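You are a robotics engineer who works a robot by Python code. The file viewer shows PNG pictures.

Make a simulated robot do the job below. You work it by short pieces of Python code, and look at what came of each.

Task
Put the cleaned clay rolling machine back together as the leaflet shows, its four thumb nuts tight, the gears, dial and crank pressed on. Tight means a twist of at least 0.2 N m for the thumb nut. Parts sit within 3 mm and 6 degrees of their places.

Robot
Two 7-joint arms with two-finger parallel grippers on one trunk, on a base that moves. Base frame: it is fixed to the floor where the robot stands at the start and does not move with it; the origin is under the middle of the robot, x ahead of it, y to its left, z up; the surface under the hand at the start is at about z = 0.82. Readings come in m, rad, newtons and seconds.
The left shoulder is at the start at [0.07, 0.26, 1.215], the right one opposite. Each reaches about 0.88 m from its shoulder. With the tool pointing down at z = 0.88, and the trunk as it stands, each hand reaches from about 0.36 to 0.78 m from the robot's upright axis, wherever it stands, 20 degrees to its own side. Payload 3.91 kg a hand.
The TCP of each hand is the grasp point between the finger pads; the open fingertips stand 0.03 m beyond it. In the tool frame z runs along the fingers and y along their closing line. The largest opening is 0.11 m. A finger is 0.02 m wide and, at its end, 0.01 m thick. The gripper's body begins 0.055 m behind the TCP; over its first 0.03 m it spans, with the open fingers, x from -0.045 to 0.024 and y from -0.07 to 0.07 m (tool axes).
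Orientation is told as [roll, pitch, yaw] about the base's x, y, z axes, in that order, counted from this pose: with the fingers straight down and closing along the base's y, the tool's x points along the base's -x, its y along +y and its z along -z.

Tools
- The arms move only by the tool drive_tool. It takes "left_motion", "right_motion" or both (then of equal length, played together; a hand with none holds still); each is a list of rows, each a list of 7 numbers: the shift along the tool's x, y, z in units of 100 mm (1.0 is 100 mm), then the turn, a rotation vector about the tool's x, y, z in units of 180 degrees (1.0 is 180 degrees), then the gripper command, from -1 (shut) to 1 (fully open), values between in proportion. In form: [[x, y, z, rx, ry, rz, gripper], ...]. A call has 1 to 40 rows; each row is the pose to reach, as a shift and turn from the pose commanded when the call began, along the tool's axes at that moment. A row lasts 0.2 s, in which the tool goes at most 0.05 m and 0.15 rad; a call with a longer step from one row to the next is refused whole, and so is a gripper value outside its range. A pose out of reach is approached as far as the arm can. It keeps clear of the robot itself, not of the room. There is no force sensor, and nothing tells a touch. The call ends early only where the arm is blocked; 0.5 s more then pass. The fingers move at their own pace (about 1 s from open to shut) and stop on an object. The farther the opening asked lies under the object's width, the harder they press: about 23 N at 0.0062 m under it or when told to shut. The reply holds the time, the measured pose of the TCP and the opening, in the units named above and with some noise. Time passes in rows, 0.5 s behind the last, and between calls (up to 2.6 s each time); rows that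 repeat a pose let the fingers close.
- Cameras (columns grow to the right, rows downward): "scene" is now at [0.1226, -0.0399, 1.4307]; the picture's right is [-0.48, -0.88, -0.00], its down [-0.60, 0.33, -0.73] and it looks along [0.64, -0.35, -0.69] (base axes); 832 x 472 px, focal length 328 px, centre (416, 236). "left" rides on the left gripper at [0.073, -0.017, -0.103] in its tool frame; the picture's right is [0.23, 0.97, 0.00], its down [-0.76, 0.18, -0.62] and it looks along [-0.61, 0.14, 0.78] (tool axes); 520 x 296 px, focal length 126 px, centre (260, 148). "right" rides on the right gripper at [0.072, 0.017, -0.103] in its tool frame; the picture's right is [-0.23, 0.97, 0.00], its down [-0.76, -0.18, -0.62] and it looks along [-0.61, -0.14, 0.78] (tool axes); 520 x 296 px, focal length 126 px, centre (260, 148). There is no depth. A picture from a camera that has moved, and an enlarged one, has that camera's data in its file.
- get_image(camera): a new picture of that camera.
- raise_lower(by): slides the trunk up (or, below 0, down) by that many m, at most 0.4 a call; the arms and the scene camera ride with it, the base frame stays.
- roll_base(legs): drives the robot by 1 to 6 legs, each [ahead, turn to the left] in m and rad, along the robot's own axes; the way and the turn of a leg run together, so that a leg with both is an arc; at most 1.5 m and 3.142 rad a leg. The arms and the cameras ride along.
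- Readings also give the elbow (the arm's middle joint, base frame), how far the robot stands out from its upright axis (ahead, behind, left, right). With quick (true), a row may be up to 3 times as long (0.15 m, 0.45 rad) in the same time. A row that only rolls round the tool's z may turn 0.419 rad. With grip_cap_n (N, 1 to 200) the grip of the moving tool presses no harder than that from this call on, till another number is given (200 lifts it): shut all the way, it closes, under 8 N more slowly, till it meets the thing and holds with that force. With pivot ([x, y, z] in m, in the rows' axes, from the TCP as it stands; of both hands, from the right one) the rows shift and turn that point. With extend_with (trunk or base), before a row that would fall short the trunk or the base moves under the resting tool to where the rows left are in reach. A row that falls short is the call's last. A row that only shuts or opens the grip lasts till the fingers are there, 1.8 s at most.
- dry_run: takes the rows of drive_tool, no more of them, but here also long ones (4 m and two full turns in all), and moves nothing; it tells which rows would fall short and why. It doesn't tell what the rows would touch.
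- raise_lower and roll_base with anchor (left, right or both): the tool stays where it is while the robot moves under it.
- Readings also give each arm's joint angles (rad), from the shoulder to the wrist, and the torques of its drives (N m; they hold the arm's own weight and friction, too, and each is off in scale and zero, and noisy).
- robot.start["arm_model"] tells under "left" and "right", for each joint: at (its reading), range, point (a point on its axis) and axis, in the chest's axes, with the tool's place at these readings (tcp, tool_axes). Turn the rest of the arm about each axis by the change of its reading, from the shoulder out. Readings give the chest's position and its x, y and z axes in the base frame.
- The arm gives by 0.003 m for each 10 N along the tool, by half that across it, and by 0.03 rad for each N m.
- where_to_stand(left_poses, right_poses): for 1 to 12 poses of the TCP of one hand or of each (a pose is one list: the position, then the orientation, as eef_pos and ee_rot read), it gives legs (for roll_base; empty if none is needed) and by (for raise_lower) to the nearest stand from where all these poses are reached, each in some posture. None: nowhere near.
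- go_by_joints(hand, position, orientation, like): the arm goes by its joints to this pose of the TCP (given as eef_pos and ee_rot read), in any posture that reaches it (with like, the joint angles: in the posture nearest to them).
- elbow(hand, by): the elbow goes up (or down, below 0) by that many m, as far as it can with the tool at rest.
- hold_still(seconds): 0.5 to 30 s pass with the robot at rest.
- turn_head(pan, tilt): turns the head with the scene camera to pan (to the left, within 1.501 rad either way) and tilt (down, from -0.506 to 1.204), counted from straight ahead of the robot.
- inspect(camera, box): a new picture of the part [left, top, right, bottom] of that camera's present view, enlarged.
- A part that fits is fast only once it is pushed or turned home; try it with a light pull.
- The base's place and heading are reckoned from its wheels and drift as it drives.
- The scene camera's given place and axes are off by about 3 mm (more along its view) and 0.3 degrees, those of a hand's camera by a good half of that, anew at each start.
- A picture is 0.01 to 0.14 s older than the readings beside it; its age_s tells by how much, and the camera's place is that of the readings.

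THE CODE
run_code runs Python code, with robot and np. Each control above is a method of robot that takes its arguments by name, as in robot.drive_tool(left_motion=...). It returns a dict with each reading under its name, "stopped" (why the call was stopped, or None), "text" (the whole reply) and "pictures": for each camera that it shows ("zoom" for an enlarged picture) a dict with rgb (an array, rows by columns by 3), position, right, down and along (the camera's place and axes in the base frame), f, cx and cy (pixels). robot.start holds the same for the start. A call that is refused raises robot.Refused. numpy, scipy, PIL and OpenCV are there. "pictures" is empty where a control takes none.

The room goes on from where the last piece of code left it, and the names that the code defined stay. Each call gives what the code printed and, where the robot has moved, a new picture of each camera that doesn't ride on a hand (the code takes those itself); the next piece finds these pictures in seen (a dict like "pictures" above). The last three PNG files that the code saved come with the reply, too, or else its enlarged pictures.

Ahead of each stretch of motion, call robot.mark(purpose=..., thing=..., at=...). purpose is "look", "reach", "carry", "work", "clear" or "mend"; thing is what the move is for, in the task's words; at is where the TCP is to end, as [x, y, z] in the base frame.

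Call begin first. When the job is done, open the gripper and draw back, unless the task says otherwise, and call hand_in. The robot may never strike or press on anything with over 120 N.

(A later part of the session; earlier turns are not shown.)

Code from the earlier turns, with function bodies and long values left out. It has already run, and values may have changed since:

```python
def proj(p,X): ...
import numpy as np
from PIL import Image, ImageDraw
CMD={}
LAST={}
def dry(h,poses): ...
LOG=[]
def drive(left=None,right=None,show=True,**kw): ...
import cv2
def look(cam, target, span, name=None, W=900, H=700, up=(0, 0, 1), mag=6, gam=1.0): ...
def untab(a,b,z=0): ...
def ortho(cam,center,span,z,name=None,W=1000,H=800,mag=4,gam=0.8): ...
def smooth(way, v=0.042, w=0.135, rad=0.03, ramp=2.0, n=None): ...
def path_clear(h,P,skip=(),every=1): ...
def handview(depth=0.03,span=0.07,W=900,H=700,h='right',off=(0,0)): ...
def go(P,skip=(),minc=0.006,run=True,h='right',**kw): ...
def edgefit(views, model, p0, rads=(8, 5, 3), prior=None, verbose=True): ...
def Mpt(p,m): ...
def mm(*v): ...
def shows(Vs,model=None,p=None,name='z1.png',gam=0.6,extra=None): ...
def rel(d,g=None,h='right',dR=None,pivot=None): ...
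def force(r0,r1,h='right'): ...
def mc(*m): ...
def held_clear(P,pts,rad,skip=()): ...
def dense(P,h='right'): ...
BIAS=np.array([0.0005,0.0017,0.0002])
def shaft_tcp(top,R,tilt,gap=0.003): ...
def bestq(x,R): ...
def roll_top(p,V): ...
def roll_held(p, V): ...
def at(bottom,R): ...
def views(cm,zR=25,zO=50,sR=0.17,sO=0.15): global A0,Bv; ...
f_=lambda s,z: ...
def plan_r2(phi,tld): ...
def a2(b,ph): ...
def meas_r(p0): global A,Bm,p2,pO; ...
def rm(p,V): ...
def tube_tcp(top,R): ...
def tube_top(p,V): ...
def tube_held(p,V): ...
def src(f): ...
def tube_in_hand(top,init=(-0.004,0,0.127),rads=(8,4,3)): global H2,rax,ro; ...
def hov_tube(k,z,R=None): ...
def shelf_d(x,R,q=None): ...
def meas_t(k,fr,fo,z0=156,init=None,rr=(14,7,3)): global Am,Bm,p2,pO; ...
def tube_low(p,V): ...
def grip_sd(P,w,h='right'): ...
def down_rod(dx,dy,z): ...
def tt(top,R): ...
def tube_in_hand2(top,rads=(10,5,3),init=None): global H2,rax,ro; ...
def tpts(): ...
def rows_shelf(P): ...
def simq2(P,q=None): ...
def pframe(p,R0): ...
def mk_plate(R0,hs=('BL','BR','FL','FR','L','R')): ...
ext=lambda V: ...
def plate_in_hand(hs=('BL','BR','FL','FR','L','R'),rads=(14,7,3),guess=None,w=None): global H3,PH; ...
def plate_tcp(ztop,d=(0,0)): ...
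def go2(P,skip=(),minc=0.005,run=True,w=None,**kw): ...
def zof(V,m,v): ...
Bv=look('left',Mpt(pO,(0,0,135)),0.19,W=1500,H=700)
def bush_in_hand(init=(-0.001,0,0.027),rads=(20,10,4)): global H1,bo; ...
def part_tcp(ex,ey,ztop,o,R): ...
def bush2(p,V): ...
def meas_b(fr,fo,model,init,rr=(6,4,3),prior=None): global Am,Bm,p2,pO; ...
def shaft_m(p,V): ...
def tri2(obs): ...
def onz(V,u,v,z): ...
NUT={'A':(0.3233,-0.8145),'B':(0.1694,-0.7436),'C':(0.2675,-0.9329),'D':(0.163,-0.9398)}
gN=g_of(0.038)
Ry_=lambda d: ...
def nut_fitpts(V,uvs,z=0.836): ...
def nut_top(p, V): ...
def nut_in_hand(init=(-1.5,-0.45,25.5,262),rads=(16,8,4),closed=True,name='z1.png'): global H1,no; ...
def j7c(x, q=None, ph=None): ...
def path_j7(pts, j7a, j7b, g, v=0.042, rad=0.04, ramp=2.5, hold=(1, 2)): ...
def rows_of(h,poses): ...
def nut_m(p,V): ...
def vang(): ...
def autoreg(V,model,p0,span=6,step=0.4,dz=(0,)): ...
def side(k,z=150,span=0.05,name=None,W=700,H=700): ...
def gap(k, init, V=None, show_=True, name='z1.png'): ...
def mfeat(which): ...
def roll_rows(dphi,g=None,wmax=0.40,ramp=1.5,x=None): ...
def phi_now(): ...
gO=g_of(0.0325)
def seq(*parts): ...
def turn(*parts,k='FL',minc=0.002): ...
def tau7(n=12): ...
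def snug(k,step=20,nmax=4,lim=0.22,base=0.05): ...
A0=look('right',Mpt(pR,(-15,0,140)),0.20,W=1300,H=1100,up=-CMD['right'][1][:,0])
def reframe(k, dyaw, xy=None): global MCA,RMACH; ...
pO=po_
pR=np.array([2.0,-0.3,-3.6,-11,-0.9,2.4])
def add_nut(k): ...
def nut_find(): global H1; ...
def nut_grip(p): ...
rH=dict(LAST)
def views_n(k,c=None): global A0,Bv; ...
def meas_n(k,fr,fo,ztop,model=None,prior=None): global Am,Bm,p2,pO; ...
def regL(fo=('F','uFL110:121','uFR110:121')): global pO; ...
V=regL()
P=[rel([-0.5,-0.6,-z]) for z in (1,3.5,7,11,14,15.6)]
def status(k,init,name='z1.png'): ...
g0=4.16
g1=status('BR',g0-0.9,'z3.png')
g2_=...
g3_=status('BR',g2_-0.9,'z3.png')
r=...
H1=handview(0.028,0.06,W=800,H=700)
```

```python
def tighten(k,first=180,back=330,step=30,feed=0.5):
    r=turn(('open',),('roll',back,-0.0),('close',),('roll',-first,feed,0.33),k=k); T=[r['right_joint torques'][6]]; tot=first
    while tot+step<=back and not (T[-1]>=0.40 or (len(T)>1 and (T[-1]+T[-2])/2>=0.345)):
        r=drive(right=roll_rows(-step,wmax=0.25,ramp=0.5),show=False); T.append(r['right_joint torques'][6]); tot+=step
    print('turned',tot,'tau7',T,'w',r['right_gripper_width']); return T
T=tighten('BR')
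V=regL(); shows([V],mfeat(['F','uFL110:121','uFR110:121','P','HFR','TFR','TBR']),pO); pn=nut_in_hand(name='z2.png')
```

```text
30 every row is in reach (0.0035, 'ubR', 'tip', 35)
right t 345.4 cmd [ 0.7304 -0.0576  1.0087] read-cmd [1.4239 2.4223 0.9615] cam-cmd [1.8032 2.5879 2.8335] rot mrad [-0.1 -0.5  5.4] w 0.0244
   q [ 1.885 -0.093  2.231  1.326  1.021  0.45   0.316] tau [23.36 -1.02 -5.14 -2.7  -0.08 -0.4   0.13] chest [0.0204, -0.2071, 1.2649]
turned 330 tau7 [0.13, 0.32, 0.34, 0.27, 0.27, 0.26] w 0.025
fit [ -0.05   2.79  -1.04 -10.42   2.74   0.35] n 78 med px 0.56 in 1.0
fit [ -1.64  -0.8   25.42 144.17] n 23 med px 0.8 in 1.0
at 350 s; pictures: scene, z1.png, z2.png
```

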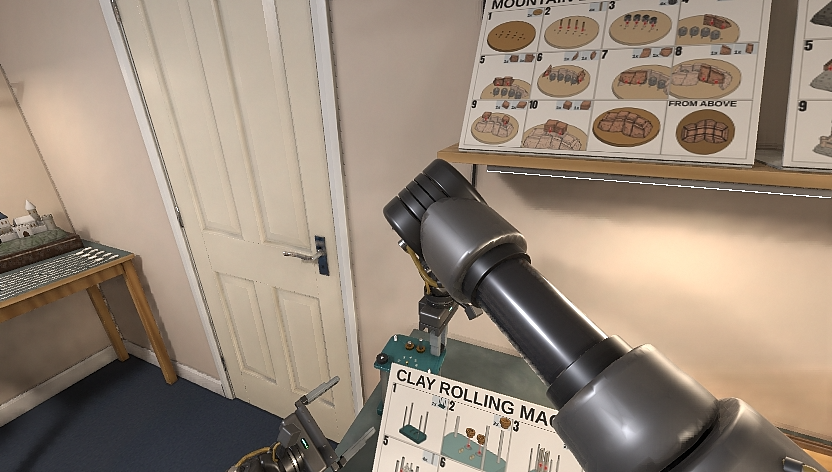

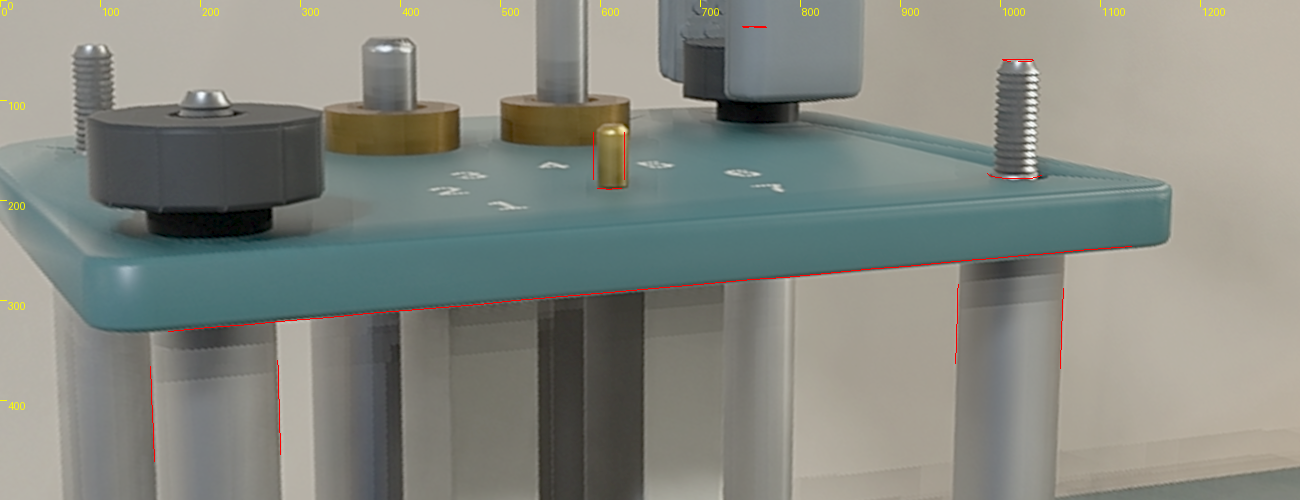

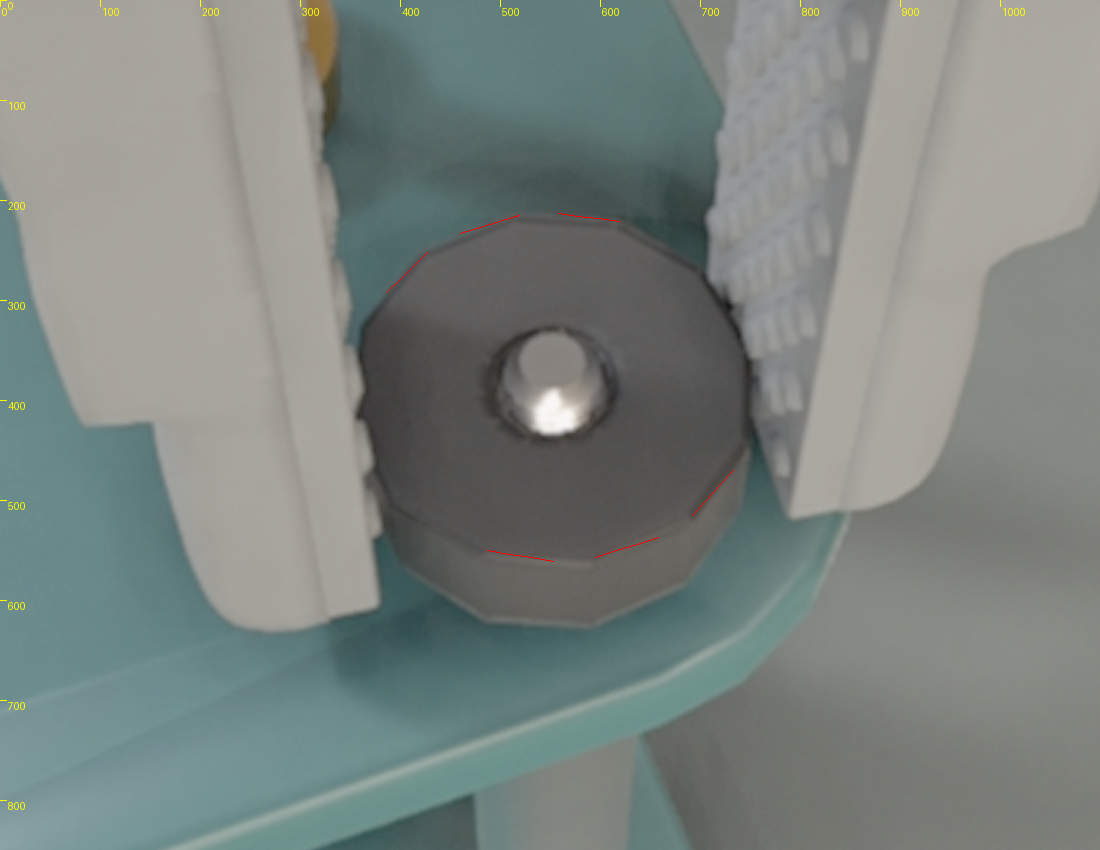

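```python
def refit_yaw(fo):
    global pO
    regL(); V=look('left',Mpt(pO,(-5,-10,125)),0.19,W=1500,H=700); old=pO[3]
    pO=edgefit([V],mfeat(fo),pO,rads=(14,6,3),prior=[4,4,2,30,.3,.3]); shows([V],mfeat(fo),pO,name='z2.png'); return (pO[3]-old)*1e-3
dy_=refit_yaw(['F','uFL105:121','uFR105:121','uBL100:112','rFR139:148','rBL146:149']); print(dy_)
dy_=float(np.clip(dy_,-0.015,0)); reframe('BR',dy_); pR[3]+=dy_*1e3; add_nut('BR')
x0,R0_,_=CMD['right']; XN=untab(*NUT['C'],0.8610)-BIAS*[1,1,0]; print(phi_now())
way=[(x0,R0_,gO),(x0+[0,0,0.05],R0_,gO),(untab(0.345,-0.40,1.045),Ry_(-30),gN),(untab(0.30,-0.80,0.99),Ry_(45),gN),(XN+[0,0,0.06],Ry_(60),gN),(XN,Ry_(60),gN)]
P=smooth(way,rad=[0.016,0.06,0.06,0.025],ramp=2.5)
print(path_clear('right',dense(P),skip=('top','nBR','rBR','uBR')))
robot.mark(purpose='clear',thing='thumb nut',at=[float(v) for v in x0+[0,0,0.05]])
drive(right=[way[0]],show=False); print('idle tau7',LAST['right_joint torques'][6])
robot.mark(purpose='reach',thing='thumb nut',at=[float(v) for v in XN])
r=go(P,skip=('top','nBR','rBR','uBR'),minc=0.004)
if r: pn=nut_find()
```

```text
fit [ -0.03   2.78  -1.05 -10.42   2.75   0.35] n 78 med px 0.56 in 1.0
fit [  0.58   2.2   -1.19 -18.56   2.77   0.35] n 145 med px 0.47 in 1.0
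-0.008134105013158255
shift [-0.08  0.81  0.  ]
-95.75772058819703
(0.0123, 'rails', 'tip', 128)
idle tau7 0.12
27 rows (0.0123, 'rails', 'tip', 25) {'q': array([ 2.01,  1.52,  1.79,  1.27,  0.94,  0.21, -1.37]), 'err': np.float64(0.0), 'leaf': np.float64(0.117), 'shelf': np.float64(0.022), 'marg': np.float64(0.17)} every row is in reach
right t 356.7 cmd [ 0.4998 -0.8097  0.861 ] read-cmd [ 0.2281  3.6126 -1.6   ] cam-cmd [ 1.9397  3.853  -0.4123] rot mrad [ 1.  -4.6  1.5] w 0.0371
   q [ 1.991  1.515  1.817  1.276  0.934  0.201 -1.381] tau [ -4.3  -11.02  -5.82  -1.48   0.1   -0.07   0.09] chest [0.0192, -0.2073, 1.2651]
fit [ -2.76  -1.64  26.28 418.59] n 48 med px 0.8 in 0.79
at 357 s; pictures: scene, z2.png, z1.png
```

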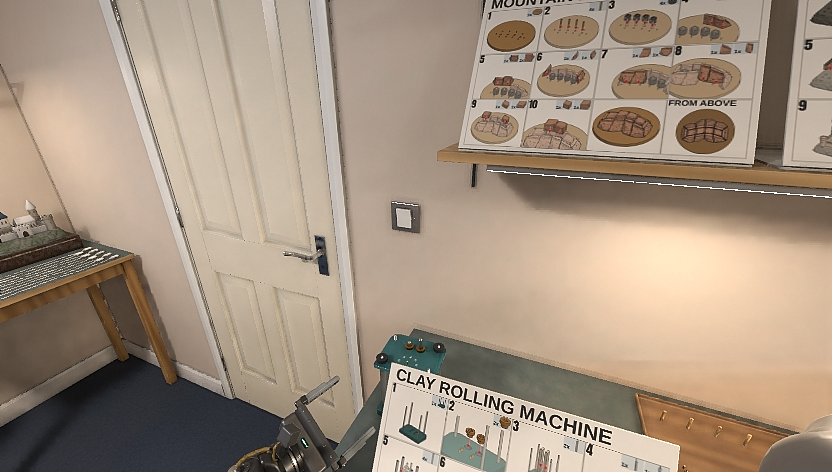

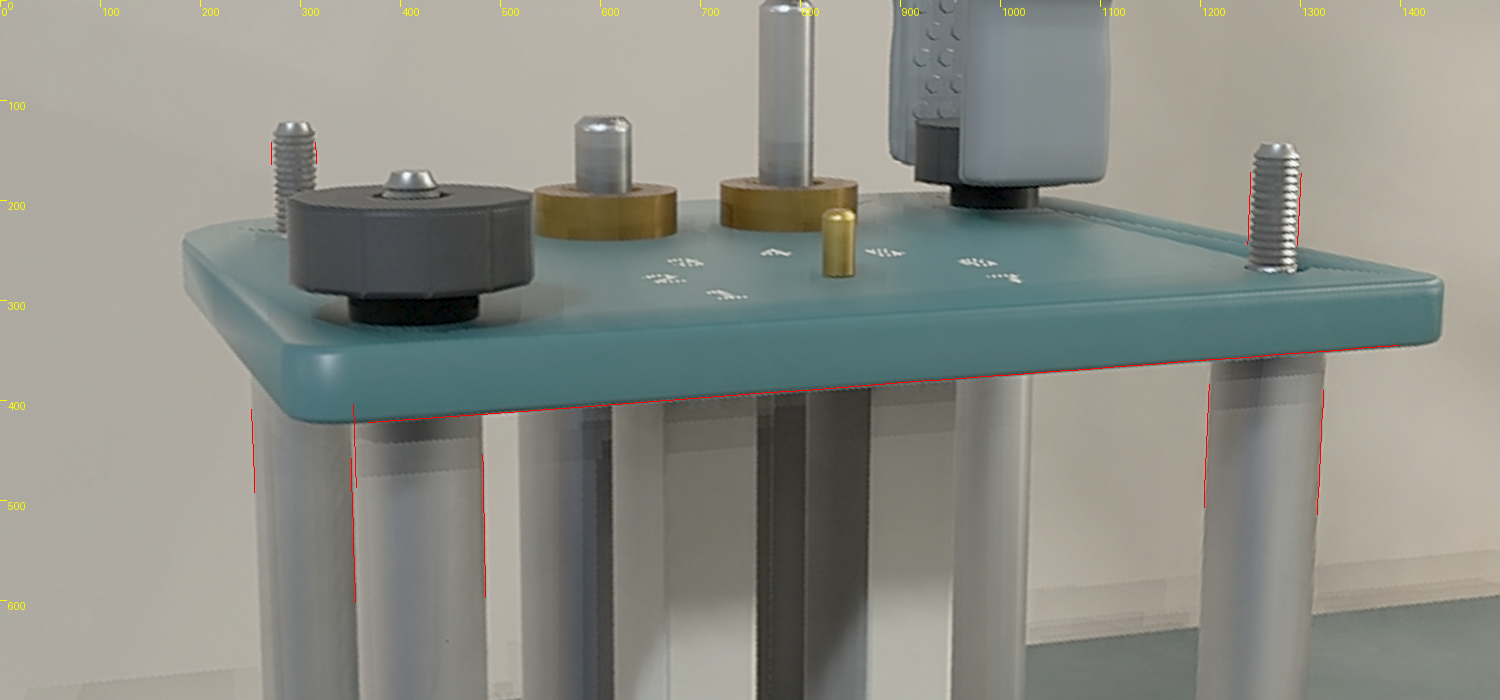

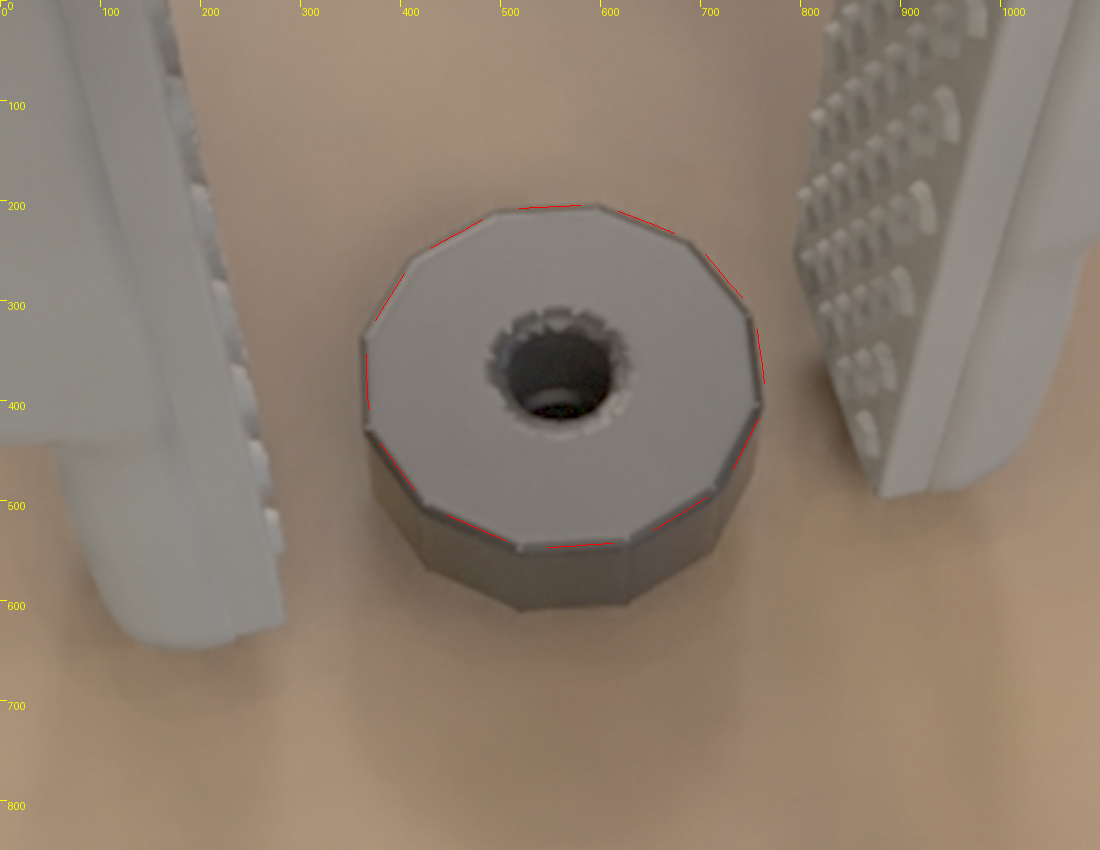

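```python
for cm_,rd in LOG[-10:]: print(rd['time'],rd['right_gripper_width'],rd['right_joint torques'][6],rd['right_joint angles'][6])
T7=np.array([rd['right_joint torques'][6] for cm_,rd in LOG[:70]]); print(T7.mean(),T7.std())
O7=ortho('right',untab(0.33,-0.89,0.835),0.36,0.835,'z2.png',W=1100,H=1100)
```

```text
328.8 0.0244 0.1 2.843
337.3 0.0244 0.15 2.85
345.4 0.0244 0.13 0.316
346.5 0.0244 0.32 0.834
347.4 0.0245 0.34 1.353
348.4 0.0251 0.27 1.888
349.5 0.0245 0.27 2.377
350.4 0.025 0.26 2.829
350.9 0.032 0.12 2.838
356.7 0.0371 0.09 -1.381
0.045 0.03241472328609772
at 357 s; pictures: z2.png
```

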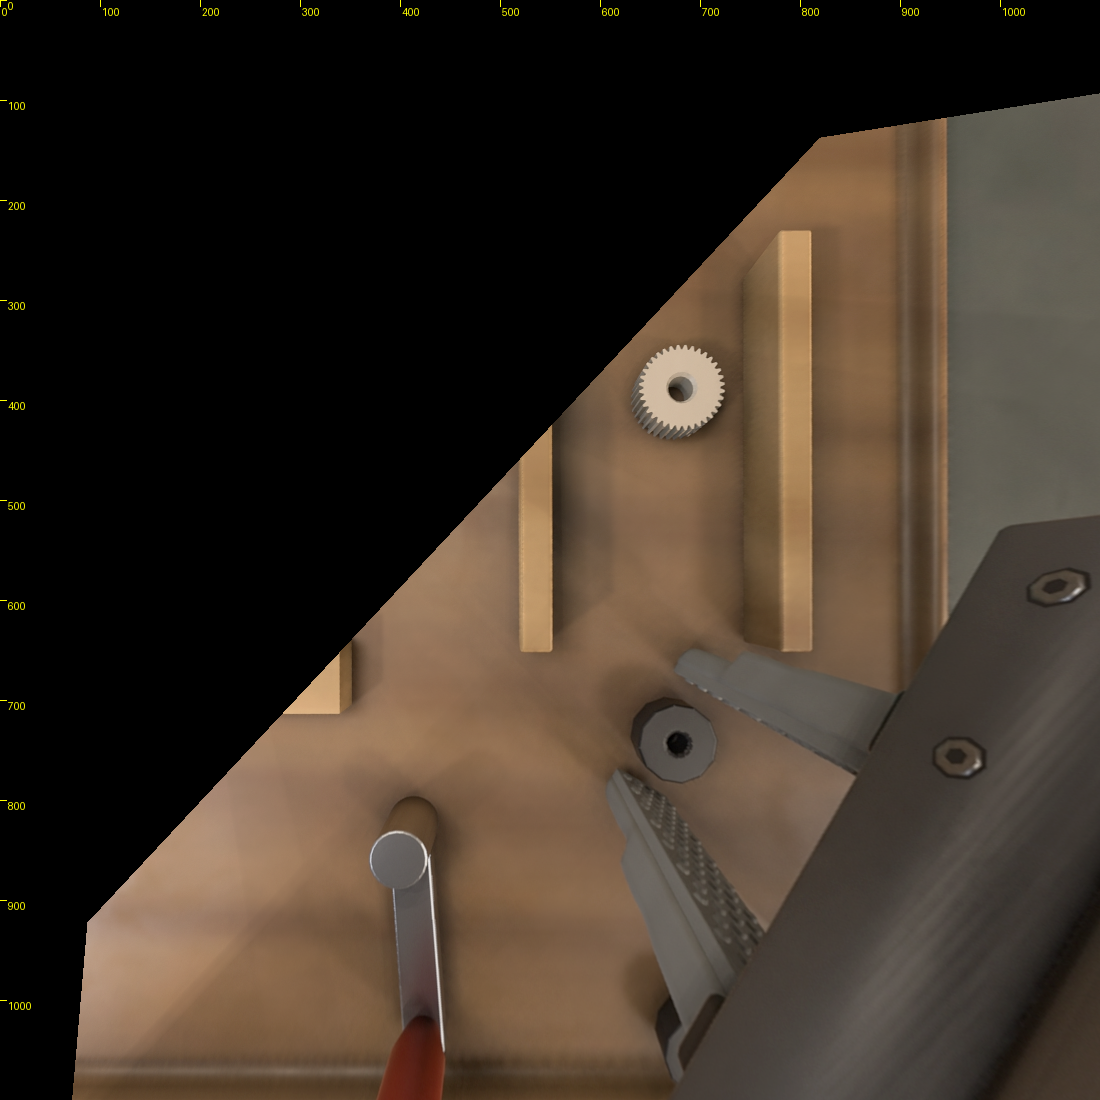

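```python
print('white',onz(O7,681,388,0.834))
pn=nut_grip(pn)
Xh=mc(54,-37,168.5+23.2); x0=CMD['right'][0]
pts=[x0,x0+[0,0,0.08],untab(0.34,-0.66,1.02),untab(0.33,-0.30,1.05),Xh+[0,0,0.016],Xh]
P,phe,j7=path_j7(pts,None,-2.81,-1,rad=[0.04,0.08,0.06,0.010]); print(len(P),phe,j7.min())
hc=held_clear(dense(P)[3:],[no+[0,0,0.006]],0.014,skip=('rFR',)); print(hc)
robot.mark(purpose='carry',thing='thumb nut',at=[float(v) for v in mc(54,-37,176)])
if hc[0]>0.004 and LAST['right_gripper_width']<0.0247:
    r=go2(P)
    if r:
        rH=dict(LAST); regL(); views_n('FR'); shows([A0,Bv],mfeat(['TFR','HFR','P','UL','UR','TBR','TFL']),pO,name='z2.png')
        print(dry('right',[(Xh,Ry_(150),-1),(Xh,Ry_(50),-1),(Xh,Ry_(-50),-1),(Xh-[0,0,0.018],Ry_(phe-330),-1)]))
```

```text
white [ 0.3835 -0.9333  0.834 ]
shift 0.31752110429038405 -0.7739895138060113 turn -8.983303324088295
w 0.0244
fit [ -3.46  -0.67  26.73 276.15] n 21 med px 0.22 in 1.0
27 234.13759961636788 -2.93758201366652
(0.009, 'top', 119)
27 rows (0.0139, 'rFR', 'tip', 122) {'q': array([ 1.74, -0.38,  1.77,  1.57,  1.44,  0.16, -2.75]), 'err': np.float64(0.0), 'leaf': np.float64(0.112), 'shelf': np.float64(0.044), 'marg': np.float64(0.0)} every row is in reach
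right t 364.1 cmd [ 0.6568 -0.0493  1.0282] read-cmd [ 0.858   4.032  -0.2385] cam-cmd [0.0328 1.5216 0.5771] rot mrad [ 1.2 -2.7  1.6] w 0.0244
   q [ 1.888 -0.339  2.044  1.616  1.189  0.281 -2.826] tau [22.87 -0.43 -7.4  -1.54  0.07 -0.04  0.08] chest [0.0189, -0.2069, 1.2665]
fit [  0.66   2.28  -1.23 -18.56   2.78   0.35] n 78 med px 0.39 in 1.0
every row is in reach
at 364 s; pictures: scene, z1.png, z2.png
```

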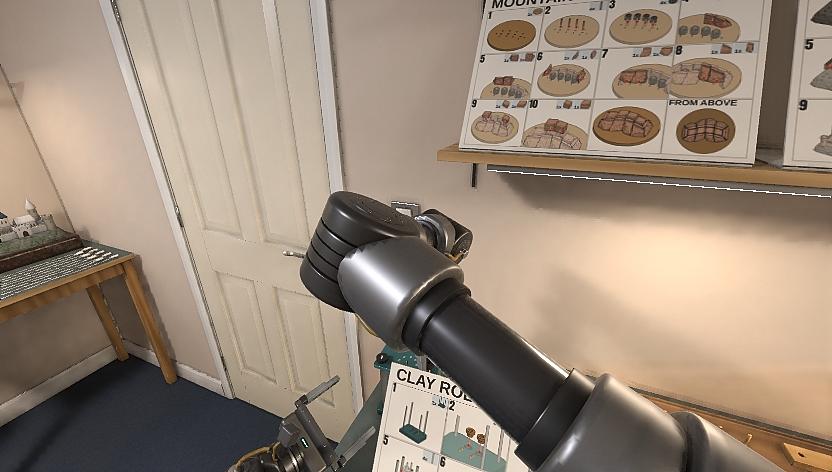

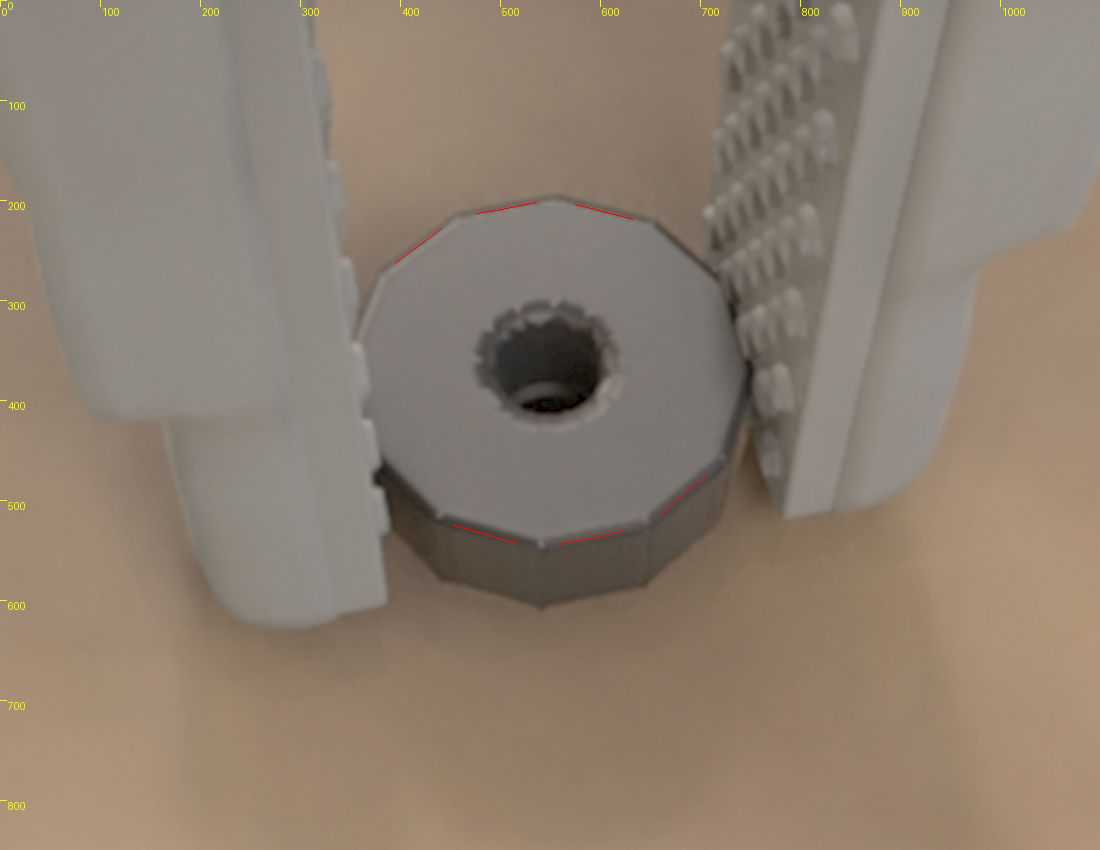

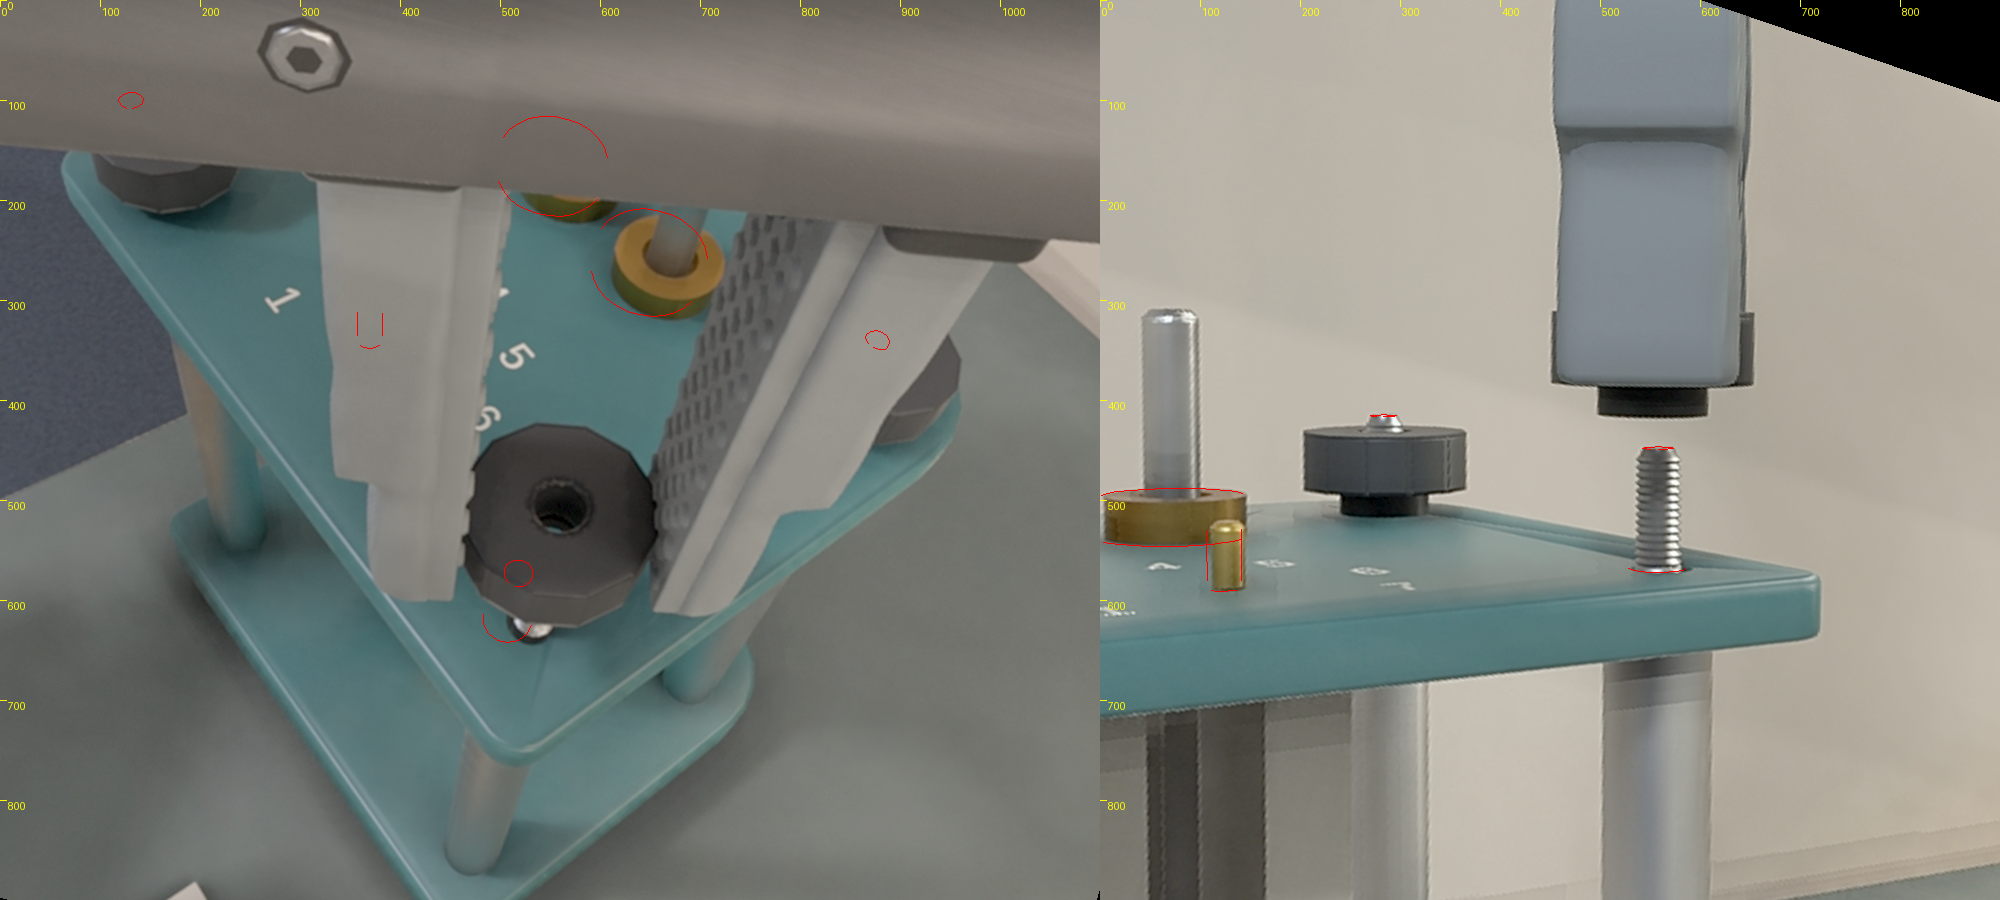

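```python
pt=meas_n('FR',['HFR','UR','uFR3:60','uFL3:50','uBR3:30'],['rFR139:148'],168.3)
```

```text
fit [  4.87   0.47  -4.4  -16.85  -0.9    2.4 ] n 94 med px 0.44 in 1.0
fit [  0.47   1.99  -1.23 -18.56   2.78   0.34] n 23 med px 0.79 in 1.0
fit [  53.09  -37.12  168.86 -408.67] n 42 med px 0.38 in 1.0
at 364 s; pictures: z1.png
```

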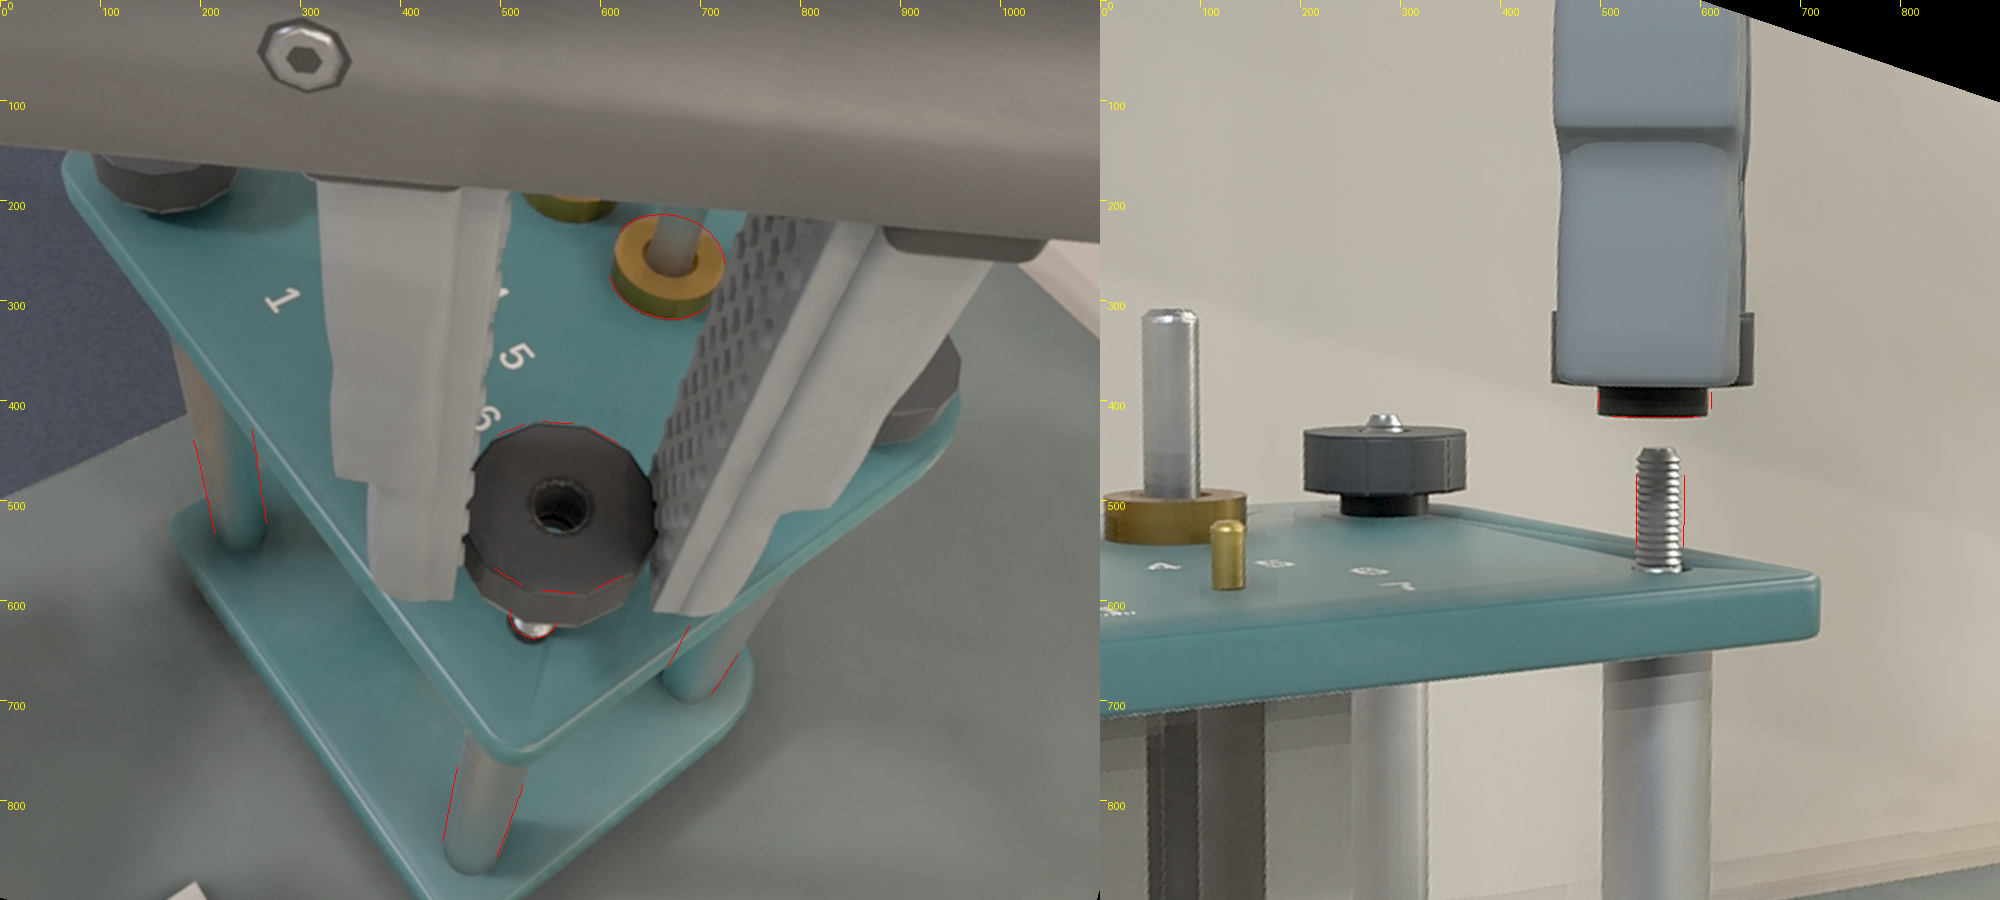

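```python
P=[rel([0.85,0.1,-z]) for z in (1.5,4.5,8,12,15.2,16.8)]
r=drive(right=P); g0=status('FR',3.8,'z3.png')
robot.mark(purpose='work',thing='thumb nut',at=[float(v) for v in CMD['right'][0]])
if 3.3<g0<4.5:
    r=turn(('roll',-330,0.7),k='FR',minc=0.008); g1=status('FR',g0-0.9)
    p_=robot.inspect(camera='scene',box=[330,290,530,420])['pictures']['zoom']; Image.fromarray(p_['rgb']).save('z2.png')
```

```text
right t 365.4 cmd [ 0.6568 -0.0502  1.0114] read-cmd [0.0539 3.4878 0.2615] cam-cmd [-0.2996  2.5495  1.3347] rot mrad [-1.  -1.8 -0.1] w 0.0244
   q [ 1.857 -0.335  2.049  1.609  1.176  0.255 -2.824] tau [22.29 -0.1  -7.16 -1.64 -0.12 -0.39  0.13] chest [0.0185, -0.207, 1.2665]
fit [  0.46   2.29  -1.02 -18.56   2.79   0.34] n 78 med px 0.41 in 1.0
gap 4.1 tau7 0.13 F [-1.   1.3 -2.1] w 0.0244
16 every row is in reach (0.0154, 'leaf', 'cam', 13)
right t 369.0 cmd [ 0.6568 -0.0502  1.0107] read-cmd [0.2539 3.2878 0.8615] cam-cmd [0.1087 0.9144 1.2878] rot mrad [-1.2 -2.9 -4.5] w 0.0244
   q [ 2.054 -0.199  2.459  1.67   0.749  0.401  2.772] tau [22.89 -0.52 -4.89 -2.36  0.09 -0.05  0.08] chest [0.0195, -0.2064, 1.2625]
fit [  0.58   2.39  -1.17 -18.56   2.79   0.34] n 78 med px 0.39 in 1.0
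gap 3.2 tau7 0.08 F [-1.8 -0.2 -1.4] w 0.0244
at 369 s; pictures: scene, z3.png, z1.png, z2.png
```

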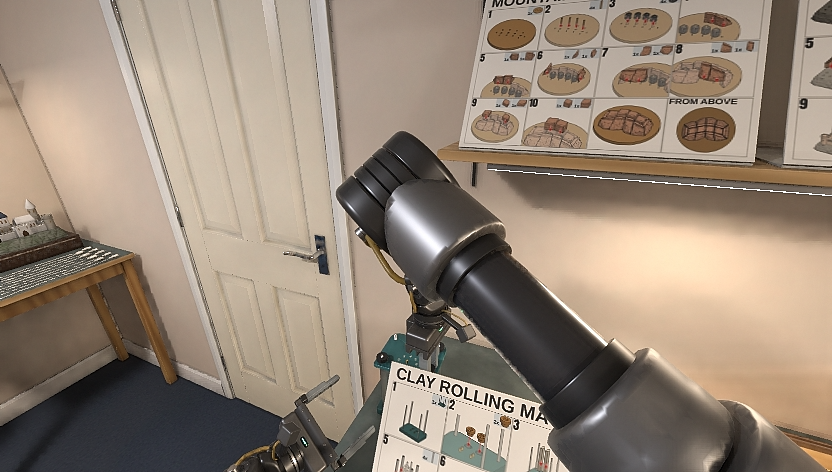

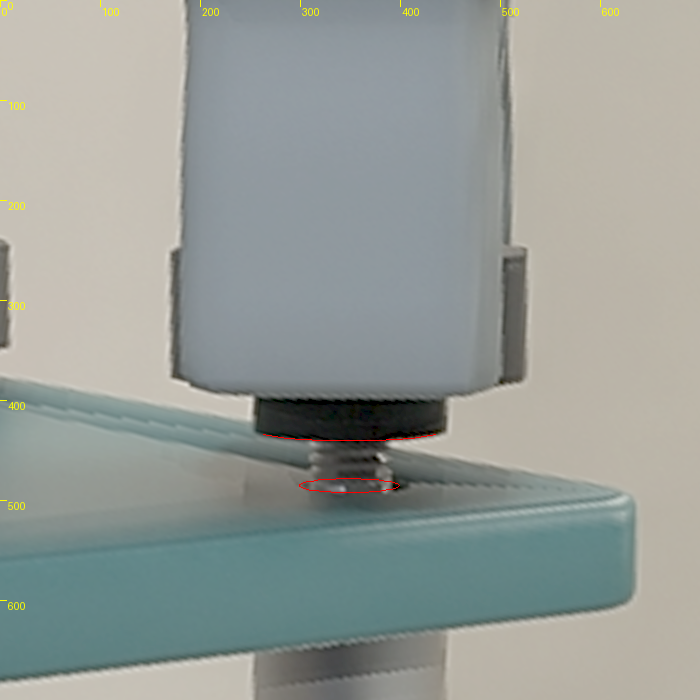

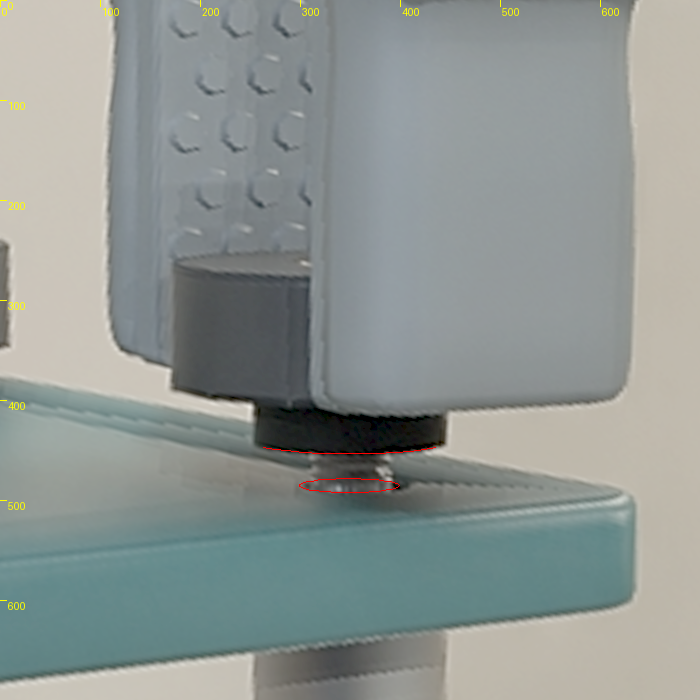

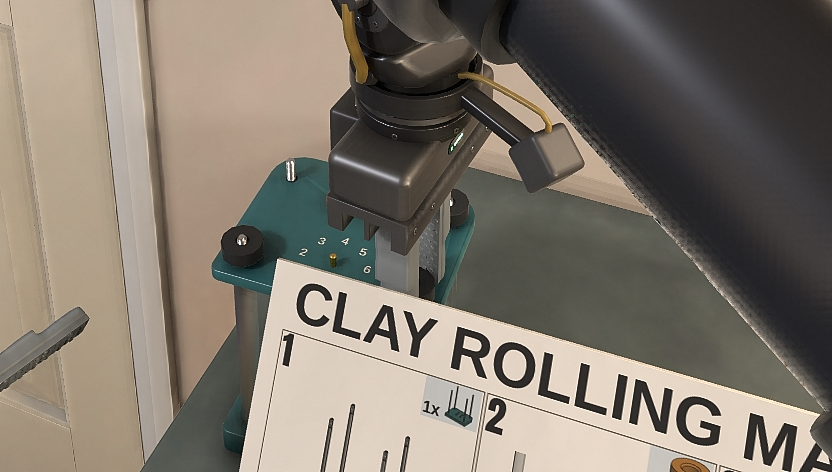

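```python
def tighten(k,first=190,back=330,step=25,feed=0.5):
    r=turn(('open',),('roll',back,-0.0),('close',),('roll',-first,feed,0.33),k=k); T=[r['right_joint torques'][6]]; Wd=[r['right_gripper_width']]; tot=first
    while tot+step<=back and not (T[-1]>=0.40 or (len(T)>1 and (T[-1]+T[-2])/2>=0.335) or (Wd[-1]>=0.02465 and T[-1]>0.18)):
        r=drive(right=roll_rows(-step,wmax=0.25,ramp=0.5),show=False); T.append(r['right_joint torques'][6]); Wd.append(r['right_gripper_width']); tot+=step
    print('turned',tot,'tau7',T,'w',Wd); return T
def rundown(k,g,first=True):
    for i in range(3):
        r=turn(('open',),('roll',330,-0.4 if i==0 else 0),('close',),('roll',-330,0.85),k=k,minc=0.002); g2=status(k,g-0.9,'z3.png')
        if not 0.55<g-g2<1.3: print('odd'); return None
        g=g2
    return g
g=rundown('FR',g1)
if g is not None and g<0.8:
    T=tighten('FR'); V=regL(); shows([V],mfeat(['F','uFL110:121','uFR110:121','P']),pO); pn=nut_in_hand(name='z2.png')
```

```text
34 every row is in reach (0.015, 'leaf', 'cam', 133)
right t 377.2 cmd [ 0.6568 -0.0502  1.0103] read-cmd [ 0.2539  3.7878 -0.5885] cam-cmd [-0.903   2.2385  0.134 ] rot mrad [-0.4  1.5  2.6] w 0.0244
   q [ 2.051 -0.188  2.477  1.667  0.733  0.401  2.761] tau [23.11 -0.19 -5.12 -2.05 -0.17 -0.1   0.08] chest [0.0198, -0.2062, 1.2674]
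fit [  0.67   2.22  -1.17 -18.57   2.8    0.34] n 78 med px 0.38 in 1.0
gap 2.3 tau7 0.08 F [-1.2  0.6 -1.4] w 0.0244
34 every row is in reach (0.0142, 'leaf', 'cam', 133)
right t 385.4 cmd [ 0.6568 -0.0502  1.0094] read-cmd [-0.7461  1.9878  0.1615] cam-cmd [-1.7547  1.6772  2.0139] rot mrad [-2.3 -2.9 -5. ] w 0.0244
   q [ 2.035 -0.213  2.429  1.667  0.782  0.386  2.787] tau [23.29 -0.73 -4.33 -2.66  0.5  -0.42  0.06] chest [0.02, -0.2072, 1.2649]
fit [  0.75   2.19  -1.24 -18.57   2.81   0.34] n 78 med px 0.35 in 1.0
gap 1.41 tau7 0.06 F [-3.6 -0.6 -1.5] w 0.0244
34 every row is in reach (0.0135, 'leaf', 'cam', 133)
right t 394.3 cmd [ 0.6568 -0.0502  1.0086] read-cmd [0.0539 3.5878 0.4115] cam-cmd [-0.9698  2.7655  0.407 ] rot mrad [-2.3 -1.4  0.5] w 0.0244
   q [ 2.046 -0.199  2.456  1.669  0.752  0.394  2.772] tau [26.14 -1.42 -6.58 -3.31  0.02 -0.26 -0.02] chest [0.0186, -0.2065, 1.2637]
fit [  0.79   2.08  -1.3  -18.57   2.81   0.34] n 78 med px 0.34 in 1.0
gap 0.45 tau7 -0.02 F [-2.3  0.4  5. ] w 0.0244
30 every row is in reach (0.0131, 'leaf', 'cam', 135)
right t 401.8 cmd [ 0.6568 -0.0502  1.0081] read-cmd [0.5539 4.0878 1.3115] cam-cmd [0.9257 3.345  1.6586] rot mrad [-2.7 -3.3  1.2] w 0.0244
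   q [ 2.014 -0.229  2.386  1.658  0.834  0.374  0.358] tau [23.73  0.15 -6.43 -1.28 -0.25  0.52  0.27] chest [0.0193, -0.2064, 1.2633]
turned 315 tau7 [0.27, 0.29, 0.28, 0.34, 0.19, 0.14] w [0.0244, 0.0244, 0.0244, 0.0245, 0.0243, 0.0245]
fit [  0.05   2.45  -1.12 -18.58   2.82   0.34] n 78 med px 0.5 in 1.0
fit [ -2.46  -0.53  25.54 282.31] n 22 med px 0.46 in 0.91
at 408 s; pictures: scene, z3.png, z1.png, z2.png
```

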